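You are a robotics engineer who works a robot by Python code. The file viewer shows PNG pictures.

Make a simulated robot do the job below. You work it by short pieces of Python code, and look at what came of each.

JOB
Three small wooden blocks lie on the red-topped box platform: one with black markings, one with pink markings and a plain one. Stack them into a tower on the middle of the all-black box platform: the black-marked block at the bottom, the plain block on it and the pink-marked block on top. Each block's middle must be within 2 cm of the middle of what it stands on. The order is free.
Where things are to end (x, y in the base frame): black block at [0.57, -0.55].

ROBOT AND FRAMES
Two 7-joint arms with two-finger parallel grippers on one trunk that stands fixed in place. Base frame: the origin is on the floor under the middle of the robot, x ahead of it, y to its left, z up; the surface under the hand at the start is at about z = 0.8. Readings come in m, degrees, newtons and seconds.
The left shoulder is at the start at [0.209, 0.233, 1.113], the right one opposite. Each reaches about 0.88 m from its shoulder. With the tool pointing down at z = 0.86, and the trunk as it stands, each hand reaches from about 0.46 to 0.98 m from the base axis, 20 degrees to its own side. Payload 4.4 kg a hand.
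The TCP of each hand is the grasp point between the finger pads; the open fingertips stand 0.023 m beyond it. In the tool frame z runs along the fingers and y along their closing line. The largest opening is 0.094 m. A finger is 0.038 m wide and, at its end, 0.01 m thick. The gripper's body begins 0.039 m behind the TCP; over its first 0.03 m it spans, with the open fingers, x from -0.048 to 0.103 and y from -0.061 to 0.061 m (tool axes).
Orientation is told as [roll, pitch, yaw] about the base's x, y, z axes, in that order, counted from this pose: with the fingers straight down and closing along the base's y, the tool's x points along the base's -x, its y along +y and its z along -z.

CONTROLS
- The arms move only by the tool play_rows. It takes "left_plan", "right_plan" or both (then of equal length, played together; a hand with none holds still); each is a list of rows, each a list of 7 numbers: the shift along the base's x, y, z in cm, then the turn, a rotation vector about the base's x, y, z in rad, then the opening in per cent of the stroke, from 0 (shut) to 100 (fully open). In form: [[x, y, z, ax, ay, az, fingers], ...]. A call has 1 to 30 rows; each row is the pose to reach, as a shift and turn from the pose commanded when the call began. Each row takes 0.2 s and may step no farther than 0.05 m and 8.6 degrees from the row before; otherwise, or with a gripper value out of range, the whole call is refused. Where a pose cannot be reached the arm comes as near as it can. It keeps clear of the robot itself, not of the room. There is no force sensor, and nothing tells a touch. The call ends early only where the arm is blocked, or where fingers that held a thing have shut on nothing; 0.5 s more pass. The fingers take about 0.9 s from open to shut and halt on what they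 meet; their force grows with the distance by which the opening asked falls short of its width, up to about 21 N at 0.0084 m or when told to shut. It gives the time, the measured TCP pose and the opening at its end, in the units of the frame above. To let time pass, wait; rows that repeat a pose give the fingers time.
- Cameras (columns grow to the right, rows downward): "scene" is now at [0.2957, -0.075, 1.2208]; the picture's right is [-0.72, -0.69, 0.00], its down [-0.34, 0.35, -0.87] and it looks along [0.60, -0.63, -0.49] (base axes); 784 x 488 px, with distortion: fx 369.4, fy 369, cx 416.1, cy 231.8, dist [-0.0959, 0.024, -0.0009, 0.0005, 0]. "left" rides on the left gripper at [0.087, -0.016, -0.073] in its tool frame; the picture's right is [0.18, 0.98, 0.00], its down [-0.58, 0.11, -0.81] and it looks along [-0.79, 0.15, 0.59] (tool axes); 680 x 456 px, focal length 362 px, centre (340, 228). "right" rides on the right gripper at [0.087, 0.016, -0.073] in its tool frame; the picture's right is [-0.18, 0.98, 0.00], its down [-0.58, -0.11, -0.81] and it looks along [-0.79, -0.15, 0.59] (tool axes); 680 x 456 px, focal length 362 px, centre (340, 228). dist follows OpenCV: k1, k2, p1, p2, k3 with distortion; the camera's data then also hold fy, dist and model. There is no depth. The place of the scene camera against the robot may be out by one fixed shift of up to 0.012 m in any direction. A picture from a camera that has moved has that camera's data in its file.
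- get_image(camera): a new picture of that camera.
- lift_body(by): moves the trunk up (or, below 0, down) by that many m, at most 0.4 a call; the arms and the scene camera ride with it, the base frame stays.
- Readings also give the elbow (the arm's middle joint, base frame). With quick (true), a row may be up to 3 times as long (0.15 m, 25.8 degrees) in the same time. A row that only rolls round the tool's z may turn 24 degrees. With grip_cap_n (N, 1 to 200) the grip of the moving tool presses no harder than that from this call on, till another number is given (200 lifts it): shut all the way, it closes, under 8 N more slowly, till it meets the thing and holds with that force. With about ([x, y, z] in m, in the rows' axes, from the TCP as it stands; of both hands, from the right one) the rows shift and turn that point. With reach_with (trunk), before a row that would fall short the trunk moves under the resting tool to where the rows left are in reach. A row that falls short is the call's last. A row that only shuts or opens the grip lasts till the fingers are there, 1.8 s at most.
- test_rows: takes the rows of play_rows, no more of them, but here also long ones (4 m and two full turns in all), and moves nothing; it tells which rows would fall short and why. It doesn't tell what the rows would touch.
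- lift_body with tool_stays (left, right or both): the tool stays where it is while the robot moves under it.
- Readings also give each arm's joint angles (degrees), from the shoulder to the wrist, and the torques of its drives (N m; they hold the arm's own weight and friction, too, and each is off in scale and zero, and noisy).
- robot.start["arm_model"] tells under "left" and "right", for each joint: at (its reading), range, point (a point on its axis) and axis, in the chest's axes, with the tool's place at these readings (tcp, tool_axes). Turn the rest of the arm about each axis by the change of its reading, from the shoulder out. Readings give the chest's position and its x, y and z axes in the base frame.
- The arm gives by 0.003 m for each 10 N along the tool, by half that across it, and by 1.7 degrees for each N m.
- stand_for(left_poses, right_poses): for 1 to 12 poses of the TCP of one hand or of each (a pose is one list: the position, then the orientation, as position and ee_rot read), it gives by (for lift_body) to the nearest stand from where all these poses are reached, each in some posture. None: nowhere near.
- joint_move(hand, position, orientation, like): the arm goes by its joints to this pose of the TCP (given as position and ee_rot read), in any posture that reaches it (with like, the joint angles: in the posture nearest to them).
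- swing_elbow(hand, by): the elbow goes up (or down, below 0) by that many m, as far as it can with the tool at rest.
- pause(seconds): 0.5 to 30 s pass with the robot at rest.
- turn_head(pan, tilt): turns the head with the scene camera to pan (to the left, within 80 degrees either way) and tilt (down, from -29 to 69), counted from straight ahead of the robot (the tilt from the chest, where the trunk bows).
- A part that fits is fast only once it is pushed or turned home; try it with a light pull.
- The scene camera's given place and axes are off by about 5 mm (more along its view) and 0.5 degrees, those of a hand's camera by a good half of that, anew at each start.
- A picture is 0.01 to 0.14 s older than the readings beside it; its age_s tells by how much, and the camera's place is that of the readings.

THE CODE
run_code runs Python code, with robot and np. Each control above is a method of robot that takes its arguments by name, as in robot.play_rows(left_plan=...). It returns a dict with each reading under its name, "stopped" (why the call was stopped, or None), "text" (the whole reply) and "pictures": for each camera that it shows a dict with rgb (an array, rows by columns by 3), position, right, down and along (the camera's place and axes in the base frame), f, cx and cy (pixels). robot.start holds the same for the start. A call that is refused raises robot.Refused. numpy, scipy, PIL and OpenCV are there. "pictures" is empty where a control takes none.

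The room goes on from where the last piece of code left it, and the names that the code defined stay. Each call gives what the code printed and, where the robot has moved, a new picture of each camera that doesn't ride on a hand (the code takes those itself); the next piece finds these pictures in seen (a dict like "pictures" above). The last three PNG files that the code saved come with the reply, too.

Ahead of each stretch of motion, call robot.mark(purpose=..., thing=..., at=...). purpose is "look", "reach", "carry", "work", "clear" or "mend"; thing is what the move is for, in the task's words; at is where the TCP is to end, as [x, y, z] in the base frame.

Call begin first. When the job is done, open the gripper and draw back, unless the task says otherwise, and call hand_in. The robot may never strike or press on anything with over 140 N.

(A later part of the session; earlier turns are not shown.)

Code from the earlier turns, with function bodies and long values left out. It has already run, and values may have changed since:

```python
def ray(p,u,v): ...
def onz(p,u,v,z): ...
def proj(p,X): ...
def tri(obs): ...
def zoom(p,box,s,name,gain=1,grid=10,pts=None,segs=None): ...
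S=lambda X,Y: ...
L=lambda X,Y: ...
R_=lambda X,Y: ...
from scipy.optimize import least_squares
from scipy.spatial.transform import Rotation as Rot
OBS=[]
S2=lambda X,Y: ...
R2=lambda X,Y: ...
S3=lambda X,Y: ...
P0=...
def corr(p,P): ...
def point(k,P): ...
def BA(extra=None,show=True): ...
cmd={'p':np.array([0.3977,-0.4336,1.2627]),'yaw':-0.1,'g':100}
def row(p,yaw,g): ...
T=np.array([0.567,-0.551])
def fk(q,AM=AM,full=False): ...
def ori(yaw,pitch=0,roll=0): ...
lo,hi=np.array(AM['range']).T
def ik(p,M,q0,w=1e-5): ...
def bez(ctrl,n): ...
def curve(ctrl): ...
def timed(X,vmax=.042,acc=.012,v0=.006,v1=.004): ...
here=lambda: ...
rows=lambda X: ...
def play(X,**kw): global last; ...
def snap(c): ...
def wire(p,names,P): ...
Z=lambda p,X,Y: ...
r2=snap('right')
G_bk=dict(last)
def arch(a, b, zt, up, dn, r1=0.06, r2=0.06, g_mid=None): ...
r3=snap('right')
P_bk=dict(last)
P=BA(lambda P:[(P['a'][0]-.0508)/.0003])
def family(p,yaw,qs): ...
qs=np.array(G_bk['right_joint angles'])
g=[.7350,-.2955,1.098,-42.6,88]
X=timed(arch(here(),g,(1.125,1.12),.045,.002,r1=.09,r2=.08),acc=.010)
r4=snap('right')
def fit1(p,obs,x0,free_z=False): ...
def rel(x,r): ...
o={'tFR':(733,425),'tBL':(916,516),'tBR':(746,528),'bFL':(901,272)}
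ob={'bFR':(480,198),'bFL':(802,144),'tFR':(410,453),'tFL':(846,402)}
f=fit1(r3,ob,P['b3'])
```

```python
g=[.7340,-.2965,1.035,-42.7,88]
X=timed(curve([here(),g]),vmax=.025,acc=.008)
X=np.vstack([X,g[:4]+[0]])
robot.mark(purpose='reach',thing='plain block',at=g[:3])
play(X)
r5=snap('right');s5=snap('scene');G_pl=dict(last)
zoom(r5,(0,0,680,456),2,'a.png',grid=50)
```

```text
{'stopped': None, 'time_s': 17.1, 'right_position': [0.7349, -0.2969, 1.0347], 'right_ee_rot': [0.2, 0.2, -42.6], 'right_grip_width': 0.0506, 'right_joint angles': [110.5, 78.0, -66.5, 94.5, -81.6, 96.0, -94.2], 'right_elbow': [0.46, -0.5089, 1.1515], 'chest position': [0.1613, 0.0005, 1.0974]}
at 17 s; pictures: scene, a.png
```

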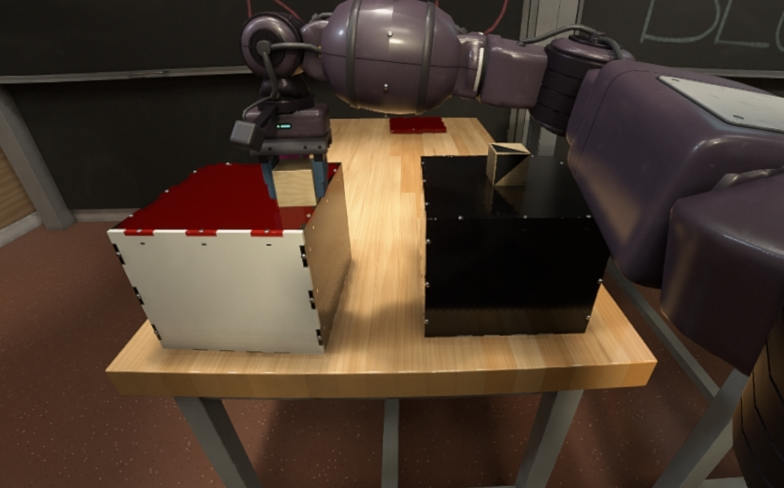

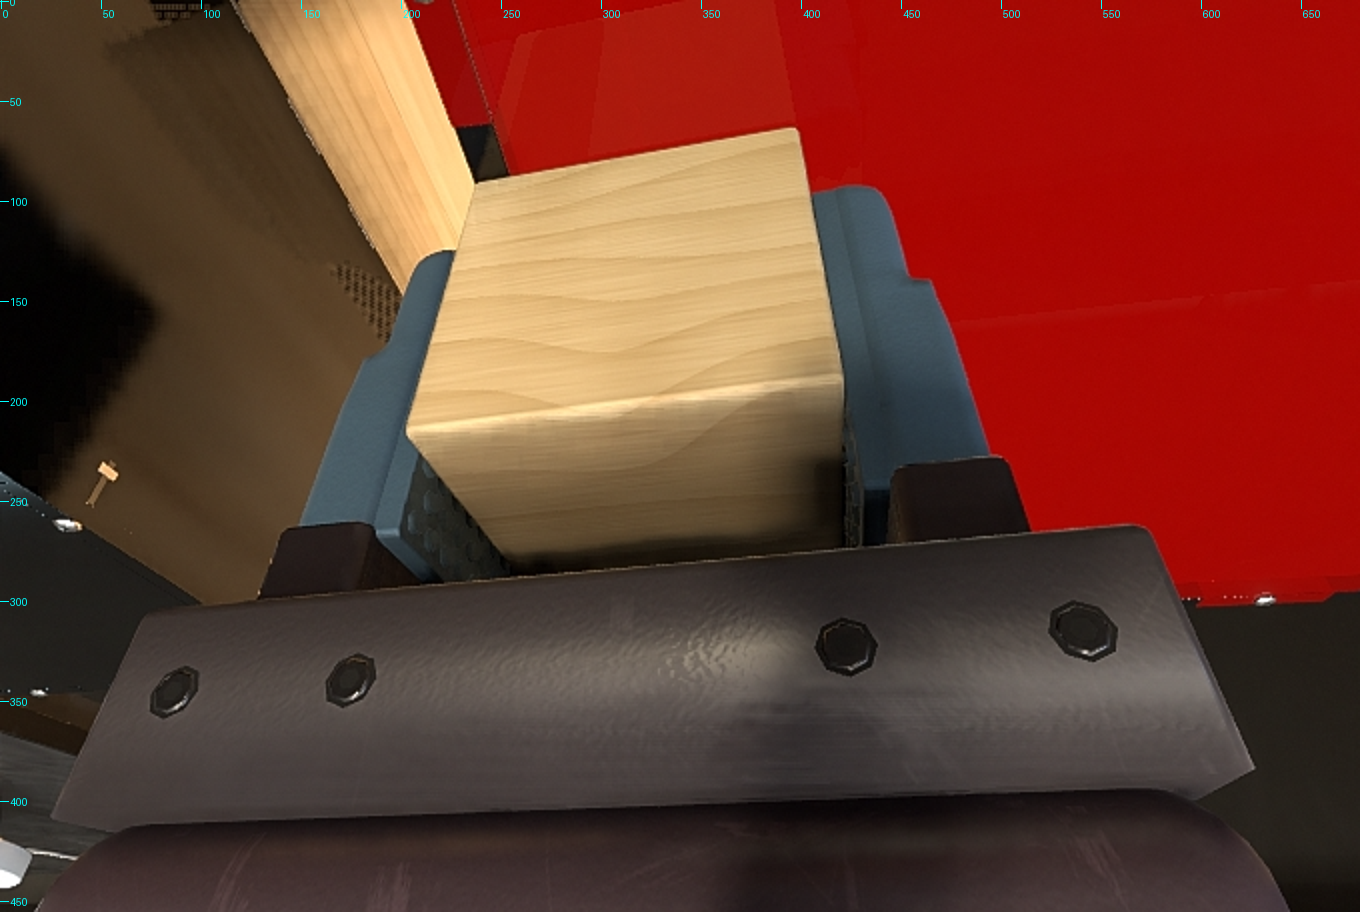

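```python
o={'bFR':(475,183),'bFL':(798,126),'tFR':(405,432),'tFL':(844,378)}
f=fit1(r5,o,P['pl']);d=rel(f[0],G_pl);print(f,d,fit1(r5,o,P['pl'],True),fit1(r2,ob,P['bk'],True))
fw=np.array([np.cos(np.radians(-45.3)),np.sin(np.radians(-45.3))])
xy=np.array([.565,-.550])+fw*(.0042-d[0])
assert np.linalg.norm(xy-[.565,-.55])<.006
g=[float(xy[0]),float(xy[1]),1.0343+.0506,-45.3,0];print(g)
X=timed(arch(here(),g,(1.125,1.14),.035,.018,r1=.09,r2=.09),acc=.008,v1=.002)
print(X)
robot.mark(purpose='carry',thing='plain block',at=g[:3])
play(X)
r6=snap('right');s6=snap('scene');P_pl=dict(last)
zoom(r6,(0,0,680,456),2,'a.png',grid=50,gain=1.3)
zoom(s6,(440,90,590,210),8,'b.png',gain=1.4)
```

```text
(array([ 0.7352, -0.2999, -0.7435]), np.float64(-42.5969417189402), np.float64(0.7405401653750516)) [ 0.0022 -0.002 ] (array([ 0.7352, -0.2998, -0.7432,  1.0028]), np.float64(-42.584810575376885), np.float64(0.7409503720267594)) (array([ 0.8448, -0.214 , -0.31  ,  1.0022]), np.float64(-17.762516237842533), np.float64(0.5683767423291783))
[0.5663777250762102, -0.5513922286525603, 1.0849, -45.3, 0]
[[  0.734   -0.2965   1.0449 -42.7      0.    ]
 [  0.734   -0.2965   1.0628 -42.7      0.    ]
 [  0.7324  -0.299    1.0883 -42.7252   0.    ]
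 [  0.7206  -0.3168   1.1135 -42.9074   0.    ]
 [  0.6996  -0.3489   1.1266 -43.2342   0.    ]
 [  0.6767  -0.3837   1.1301 -43.5891   0.    ]
 [  0.6537  -0.4186   1.1322 -43.9451   0.    ]
 [  0.6308  -0.4535   1.1342 -44.3011   0.    ]
 [  0.6078  -0.4884   1.136  -44.6571   0.    ]
 [  0.5872  -0.5197   1.1336 -44.9772   0.    ]
 [  0.572   -0.5428   1.1232 -45.2125   0.    ]
 [  0.5664  -0.5513   1.1047 -45.2995   0.    ]
 [  0.5664  -0.5514   1.0909 -45.3      0.    ]
 [  0.5664  -0.5514   1.0849 -45.3      0.    ]]
{'stopped': None, 'time_s': 20.3, 'right_position': [0.5659, -0.5519, 1.0861], 'right_ee_rot': [0.2, -0.1, -45.3], 'right_grip_width': 0.0506, 'right_joint angles': [107.3, 118.9, -71.0, 102.9, -71.2, 93.4, -123.0], 'right_elbow': [0.221, -0.5952, 1.2165], 'chest position': [0.1614, 0.0007, 1.097]}
at 20 s; pictures: scene, a.png, b.png
```

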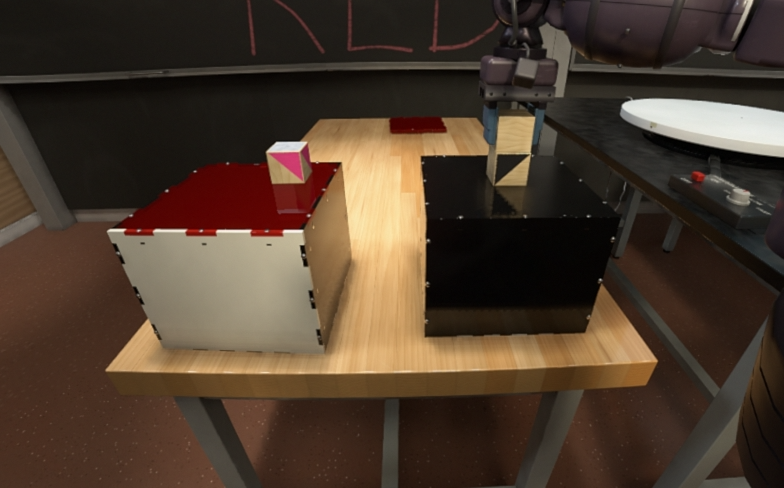

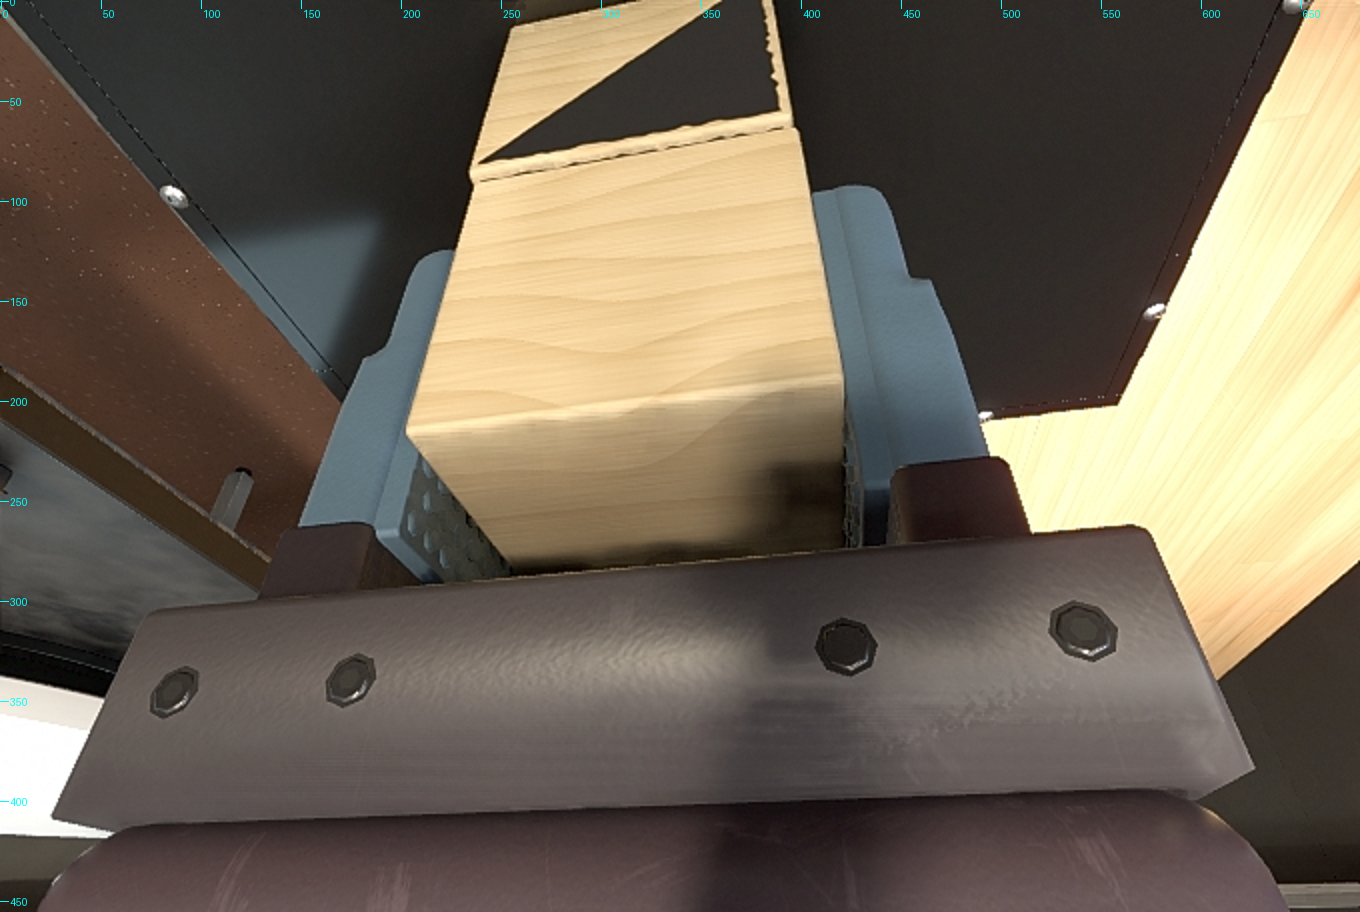

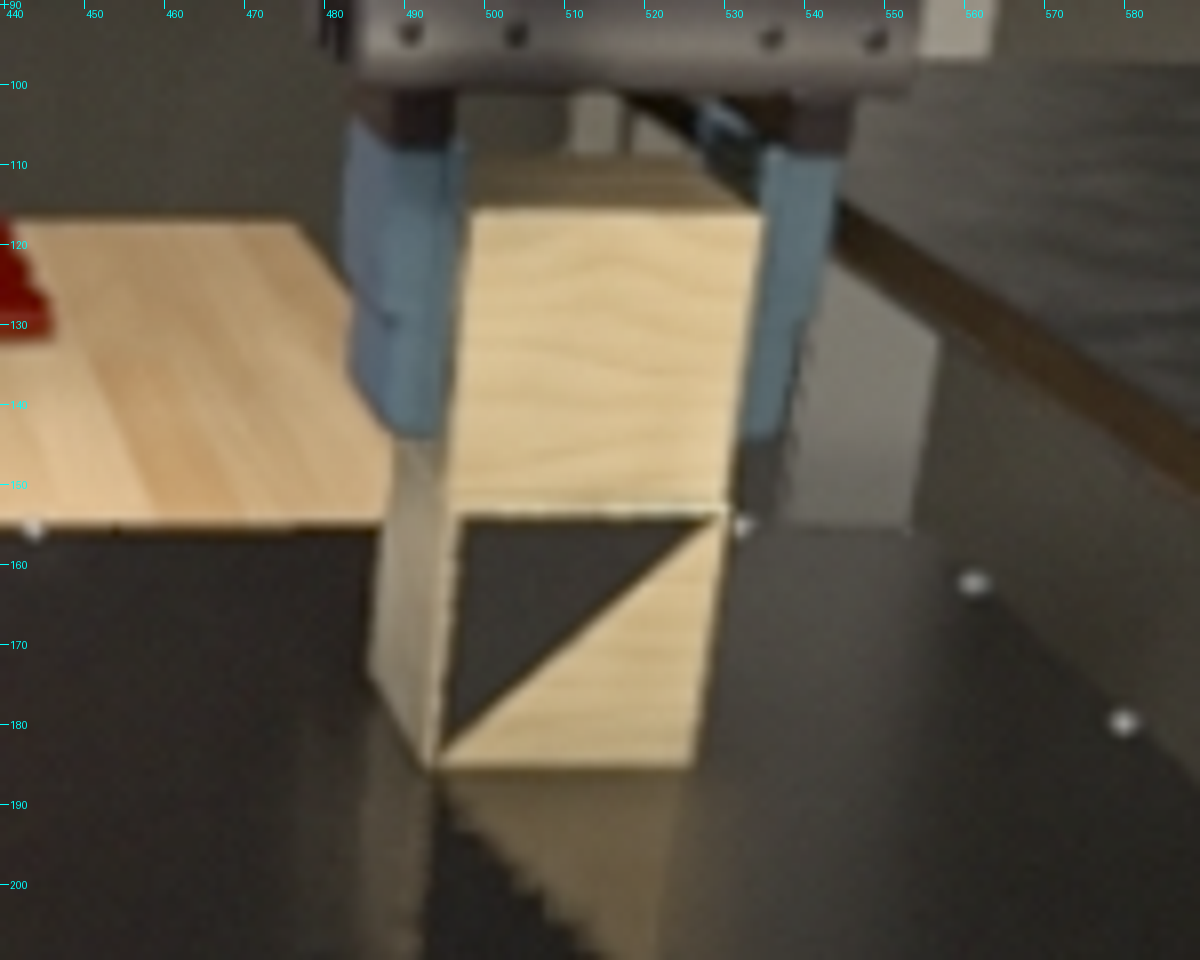

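```python
robot.mark(purpose='clear',thing='plain block',at=[float(v) for v in cmd['p']])
play([here()[:4]+[88]])
g=[.8128,-.3325,1.098,-45.2,88]
X=timed(arch(here(),g,(1.18,1.14),.045,.002,r1=.09,r2=.10),acc=.010)
robot.mark(purpose='reach',thing='pink-marked block',at=[g[0],g[1],1.035])
play(X)
r7=snap('right');s7=snap('scene')
zoom(r7,(0,0,680,456),2,'a.png',grid=50)
```

```text
{'stopped': None, 'time_s': 21.3, 'right_position': [0.5665, -0.5528, 1.085], 'right_ee_rot': [0.2, 0.0, -45.3], 'right_grip_width': 0.0823, 'right_joint angles': [107.3, 119.0, -71.1, 103.0, -71.2, 93.3, -123.0], 'right_elbow': [0.221, -0.5952, 1.2165], 'chest position': [0.1616, 0.0005, 1.0969]}
{'stopped': None, 'time_s': 24.5, 'right_position': [0.8138, -0.3337, 1.0983], 'right_ee_rot': [0.2, 0.0, -45.3], 'right_grip_width': 0.0823, 'right_joint angles': [117.9, 69.1, -66.0, 68.6, -85.4, 104.3, -107.0], 'right_elbow': [0.5046, -0.4601, 1.1694], 'chest position': [0.1614, 0.0005, 1.0972]}
at 25 s; pictures: scene, a.png
```

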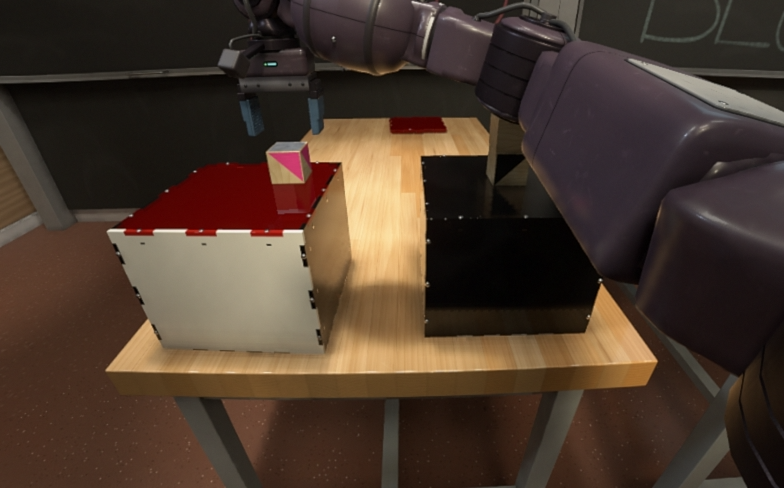

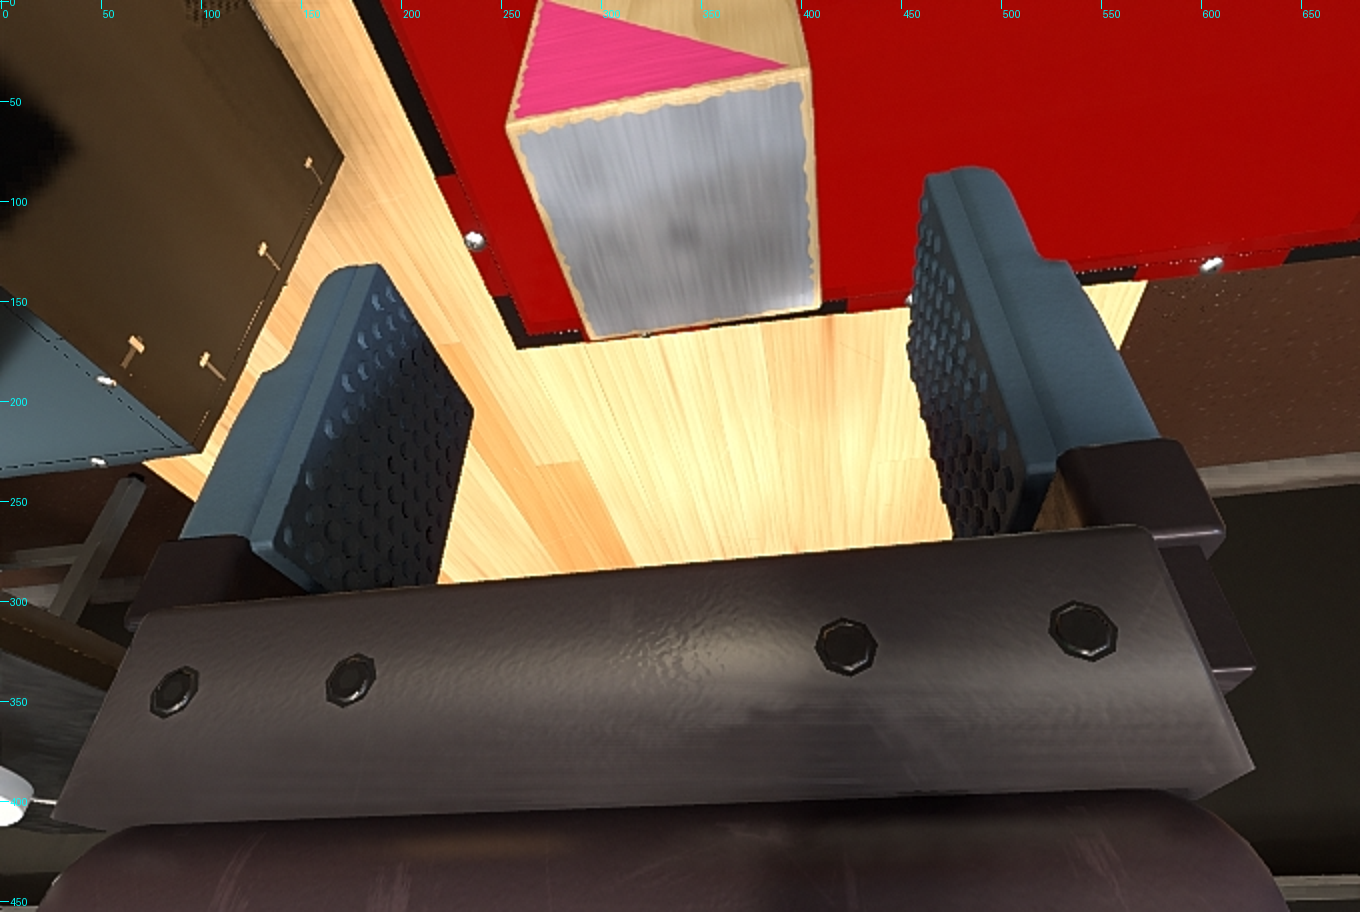

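```python
o={'tFR':(505,124),'tFL':(810,68),'tBL':(821,309),'tBR':(591,340)}
f=fit1(r7,o,P['pk']);d=rel(f[0],last);print(f,d)
lf=np.array([-fw[1],fw[0]])
xy=cmd['p'][:2]+fw*(d[0]-.002)+lf*(d[1]+.0005)
assert np.linalg.norm(xy-cmd['p'][:2])<.008
g=[float(xy[0]),float(xy[1]),1.035,-45.2,88];print(g)
X=timed(curve([here(),g]),vmax=.025,acc=.008)
X=np.vstack([X,g[:4]+[0]])
robot.mark(purpose='reach',thing='pink-marked block',at=g[:3])
play(X)
r8=snap('right');s8=snap('scene');G_pk=dict(last)
zoom(r8,(0,0,680,456),2,'a.png',grid=50)
```

```text
(array([ 0.8162, -0.3327, -0.788 ]), np.float64(-45.15011440491343), np.float64(1.2925980425847001)) [0.001  0.0024]
[0.8141579966161557, -0.32972824597680983, 1.035, -45.2, 88]
{'stopped': None, 'time_s': 27.1, 'right_position': [0.816, -0.3309, 1.0336], 'right_ee_rot': [0.2, 0.0, -45.3], 'right_grip_width': 0.0502, 'right_joint angles': [111.8, 69.5, -66.3, 72.6, -86.5, 98.2, -105.4], 'right_elbow': [0.5024, -0.4734, 1.1444], 'chest position': [0.1615, 0.0005, 1.0971]}
at 27 s; pictures: scene, a.png
```

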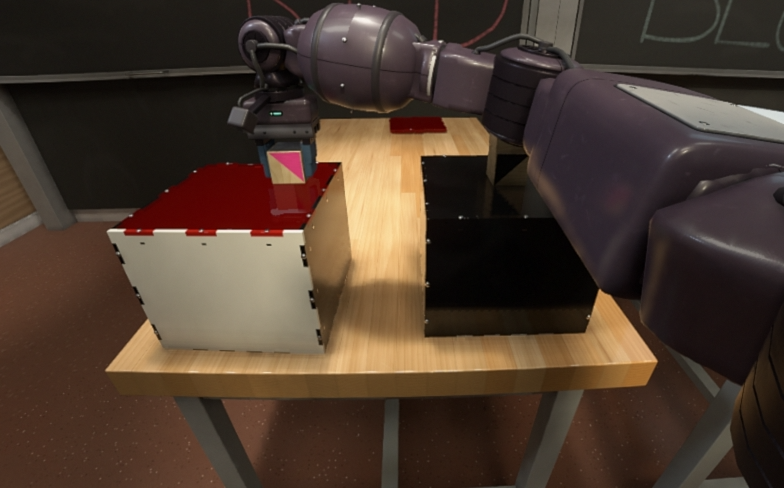

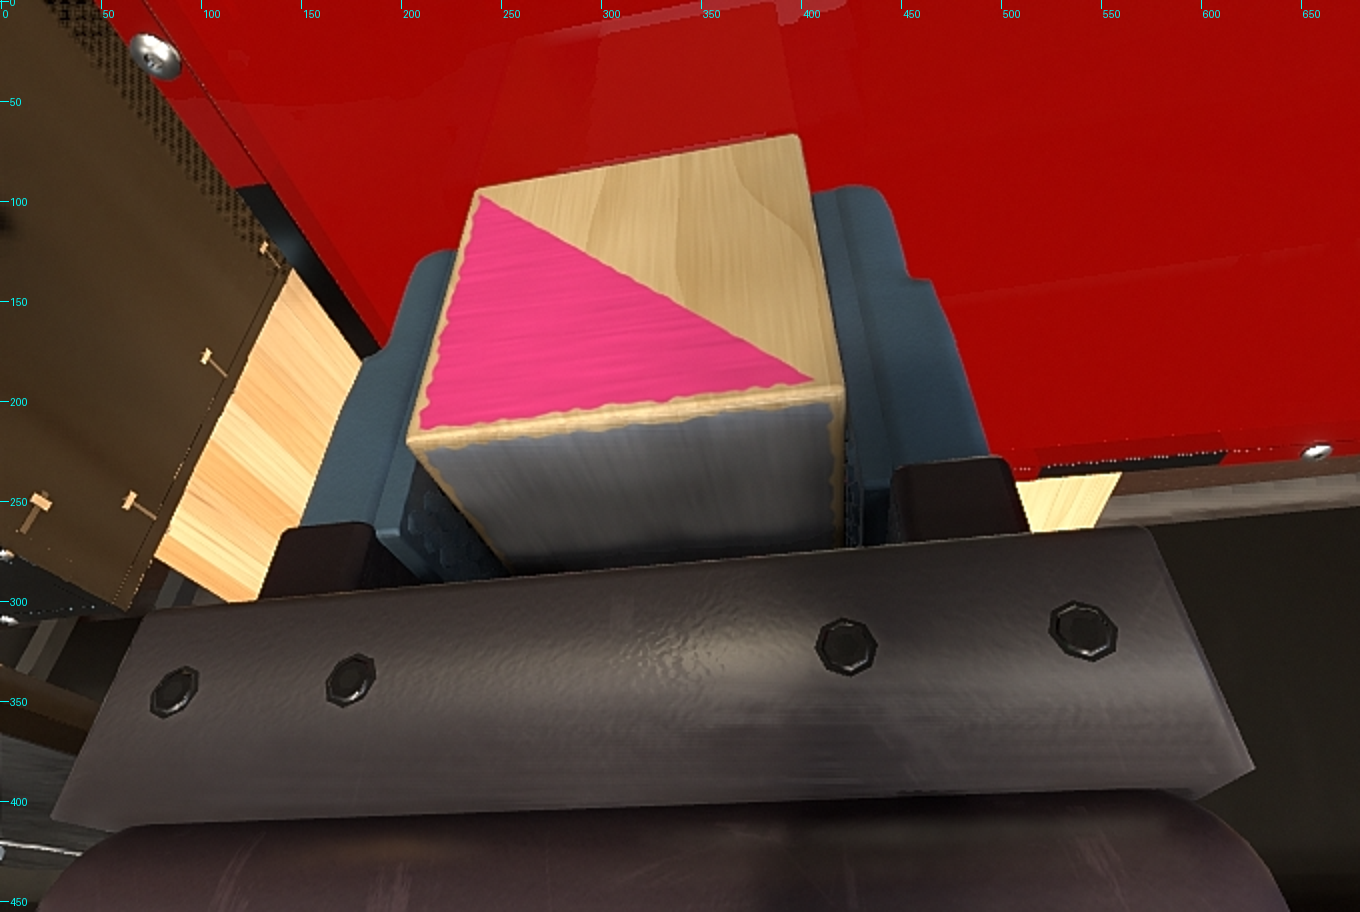

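```python
o={'bFR':(476,189),'bFL':(799,133),'tFR':(406,441),'tFL':(845,389)}
f=fit1(r8,o,P['pk']);d=rel(f[0],G_pk);print(f,d)
xy=np.array([.565,-.550])+fw*(.0042-d[0])
assert np.linalg.norm(xy-[.565,-.55])<.006
g=[float(xy[0]),float(xy[1]),1.1350,-45.3,0];print(g)
X=timed(arch(here(),g,(1.165,1.195),.06,.018,r1=.11,r2=.09),acc=.008,v1=.002)
robot.mark(purpose='carry',thing='pink-marked block',at=g[:3])
play(X)
r9=snap('right');s9=snap('scene');P_pk=dict(last)
zoom(r9,(0,0,680,456),2,'a.png',grid=50,gain=1.3)
zoom(s9,(440,50,590,210),7,'b.png',gain=1.4)
```

```text
(array([ 0.8178, -0.3332, -0.7918]), np.float64(-45.36425785901383), np.float64(0.6973082586625878)) [ 0.0029 -0.0004]
[0.5659125798832221, -0.5509221867868347, 1.135, -45.3, 0]
{'stopped': None, 'time_s': 30.6, 'right_position': [0.5663, -0.5519, 1.1357], 'right_ee_rot': [0.2, -0.1, -45.3], 'right_grip_width': 0.0502, 'right_joint angles': [112.1, 117.4, -67.8, 99.6, -71.0, 102.0, -122.5], 'right_elbow': [0.2288, -0.5913, 1.2157], 'chest position': [0.1613, 0.0006, 1.0974]}
at 31 s; pictures: scene, a.png, b.png
```

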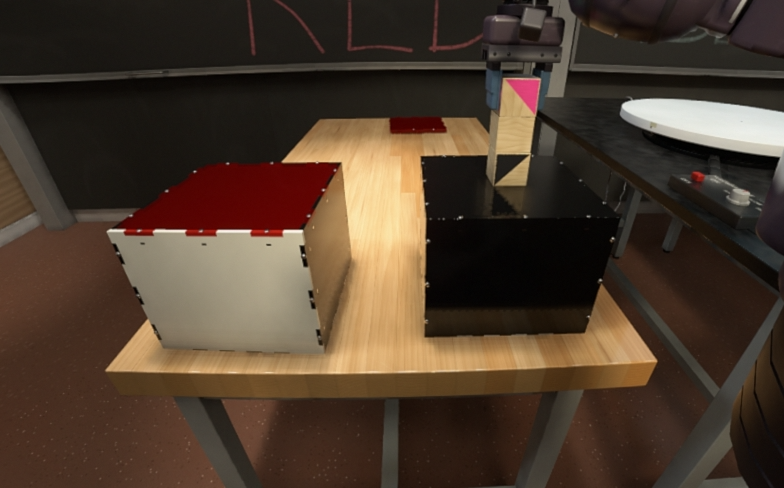

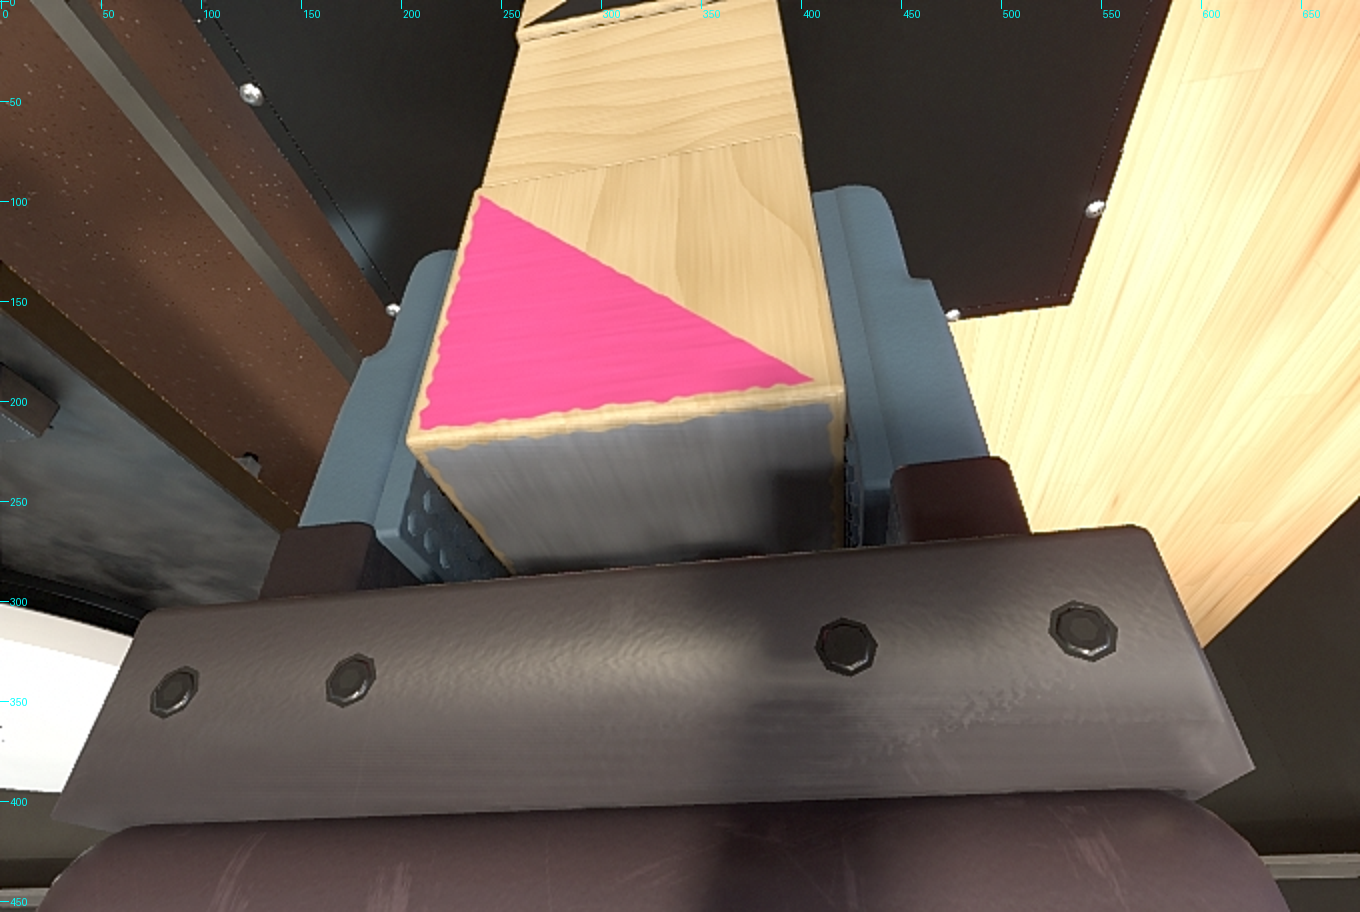

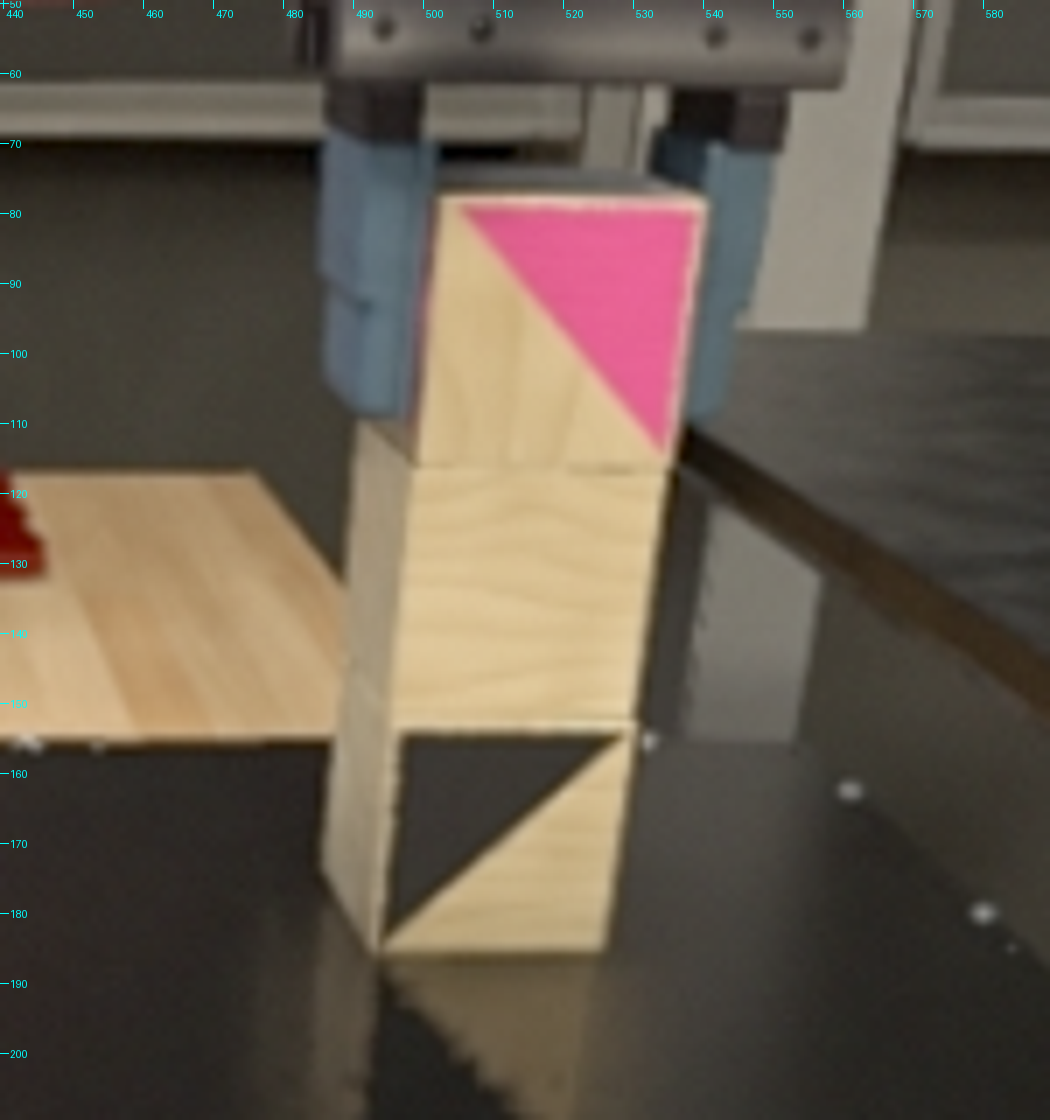

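```python
a=here()[:4]+[100]
e=[*(cmd['p'][:2]-fw*.085),1.225,-45.3,100]
X=np.vstack([a,timed(curve([a,[a[0],a[1],1.19,-45.3,100],[a[0],a[1],1.215,-45.3,100],e]),acc=.010)])
robot.mark(purpose='clear',thing='pink-marked block',at=[float(v) for v in e[:3]])
play(X)
r10=snap('right');s10=snap('scene')
zoom(r10,(0,0,680,456),2,'a.png',grid=50,gain=1.3)
q=corr(s10,P)
dg=[(proj(q,point('BB '+a_,P))[0],proj(q,point('BB '+b_,P))[0]) for a_,b_ in(('tFL','tBR'),('tFR','tBL'))]
zoom(s10,(405,55,635,230),6,'b.png',gain=1.4,segs=dg)
c=[onz(corr(s9,P),440+X_/7-.5,50+Y_/7-.5,P['h2'][0]) for X_,Y_ in((374,954),(605,951))]
mid=(c[0]+c[1])[:2]/2+fw*.0253
print('bottom block',mid,'box middle',P['BB'][:2],'off',np.linalg.norm(mid-P['BB'][:2]))
```

```text
{'stopped': None, 'time_s': 33.3, 'right_position': [0.505, -0.4898, 1.2254], 'right_ee_rot': [0.1, -0.2, -45.2], 'right_grip_width': 0.094, 'right_joint angles': [110.4, 119.6, -48.9, 106.6, -61.9, 114.9, -110.6], 'right_elbow': [0.2127, -0.5916, 1.2244], 'chest position': [0.1613, 0.0005, 1.0973]}
bottom block [ 0.568  -0.5549] box middle [ 0.5678 -0.5486] off 0.006322626888262967
at 33 s; pictures: scene, a.png, b.png
```

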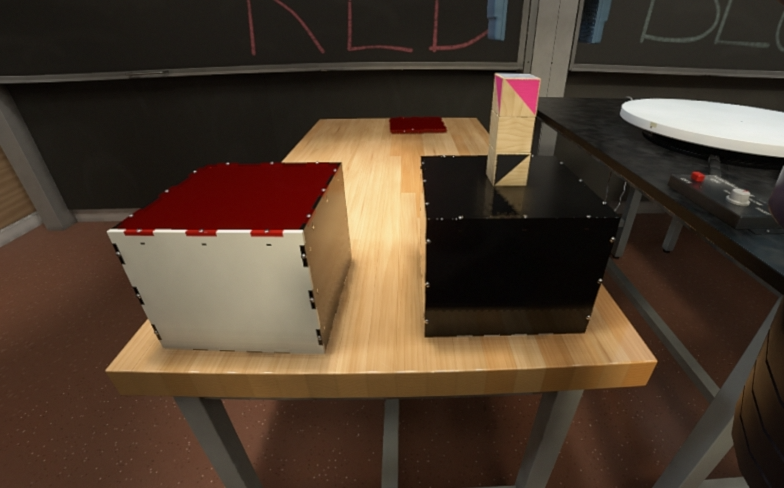

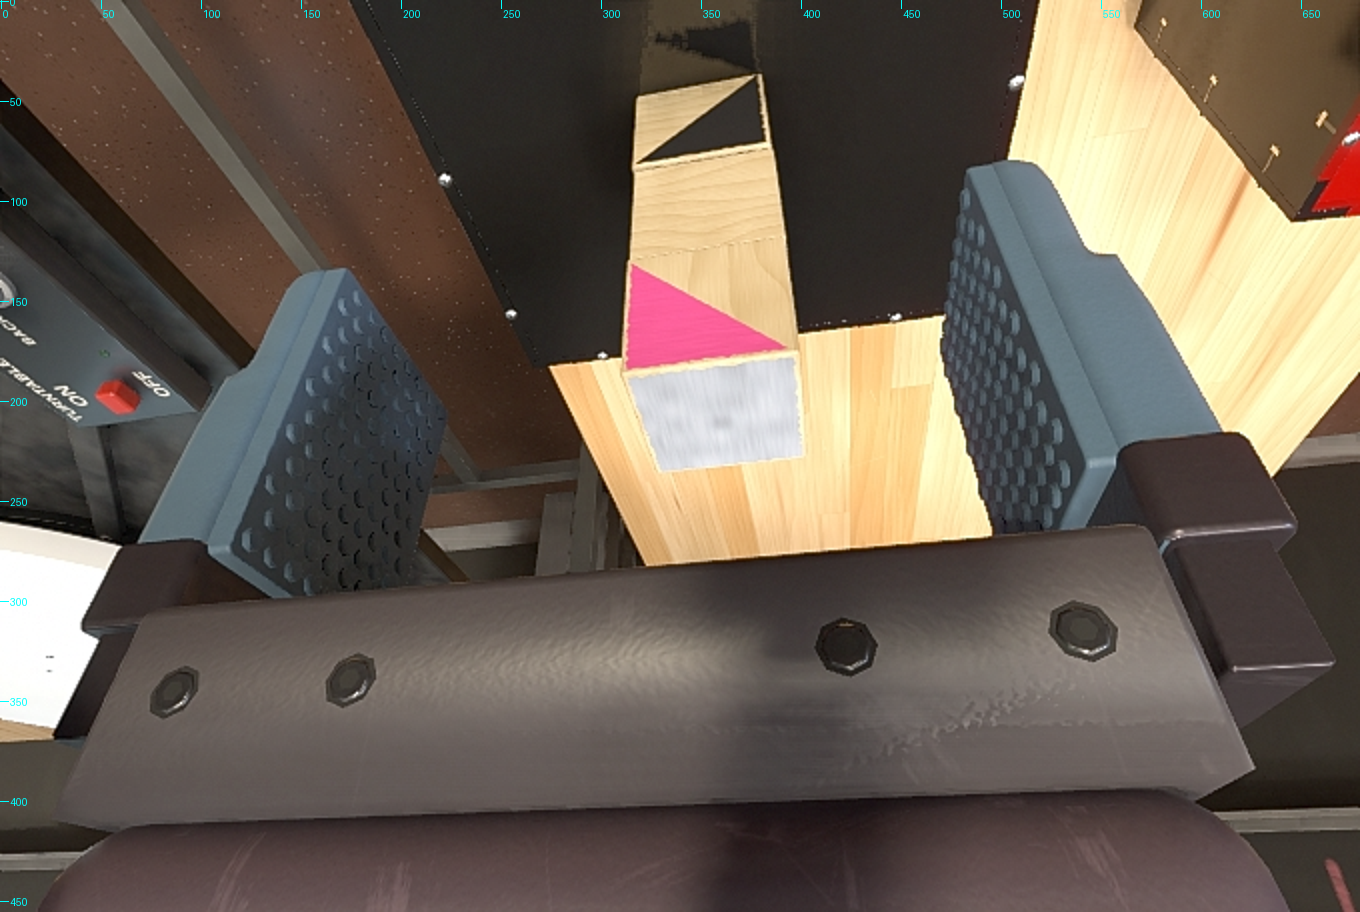

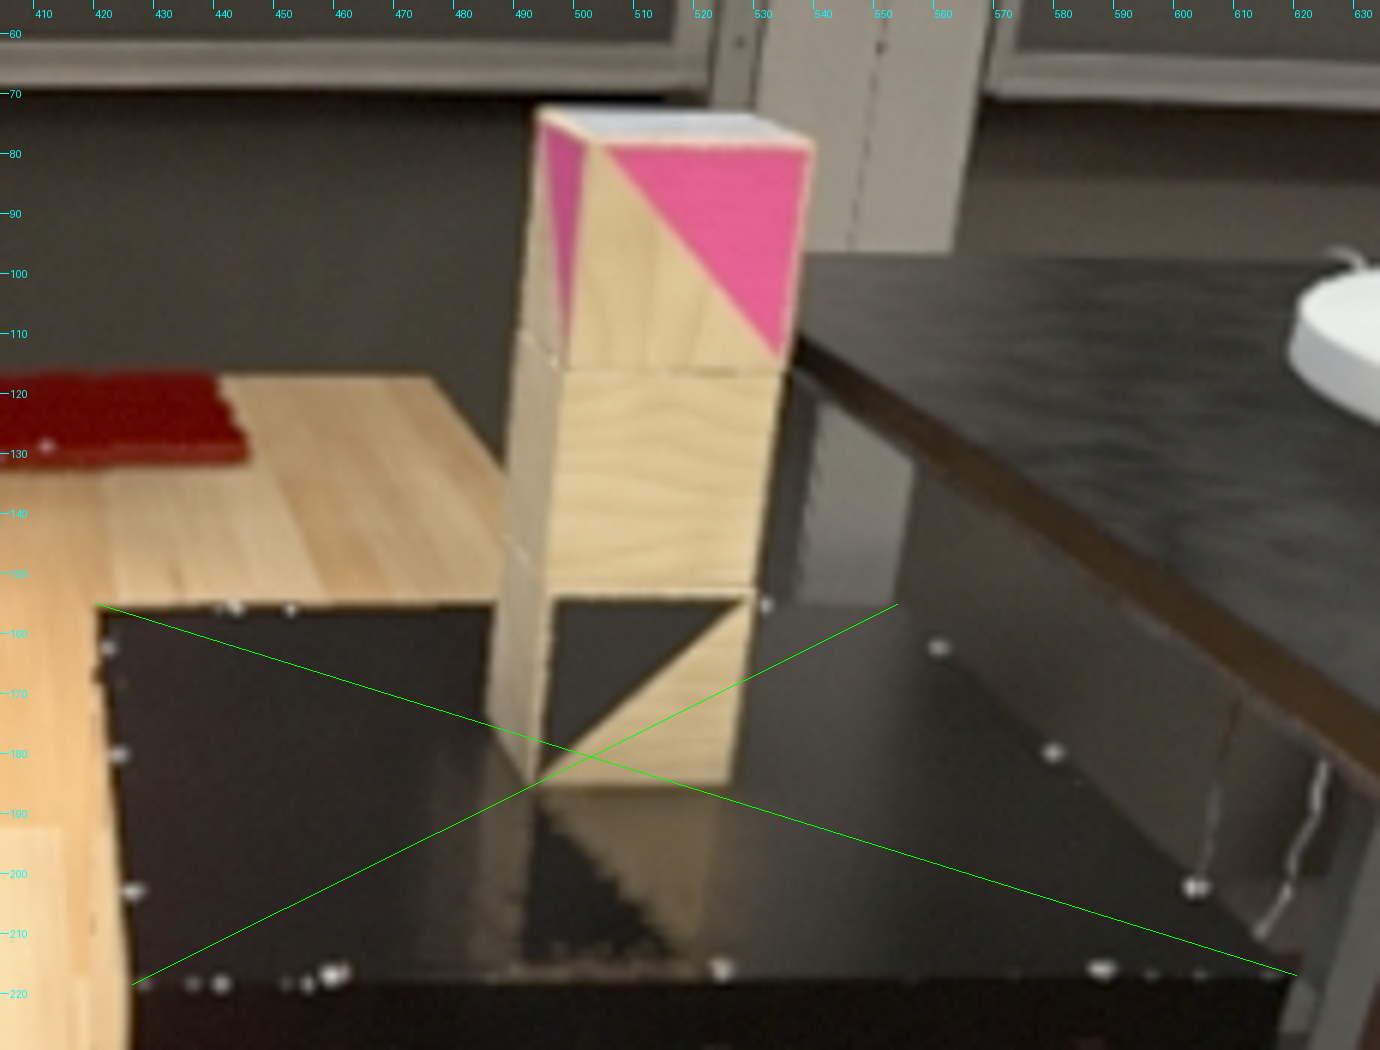

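Request:
hand_in()

```text
Handed in.
```

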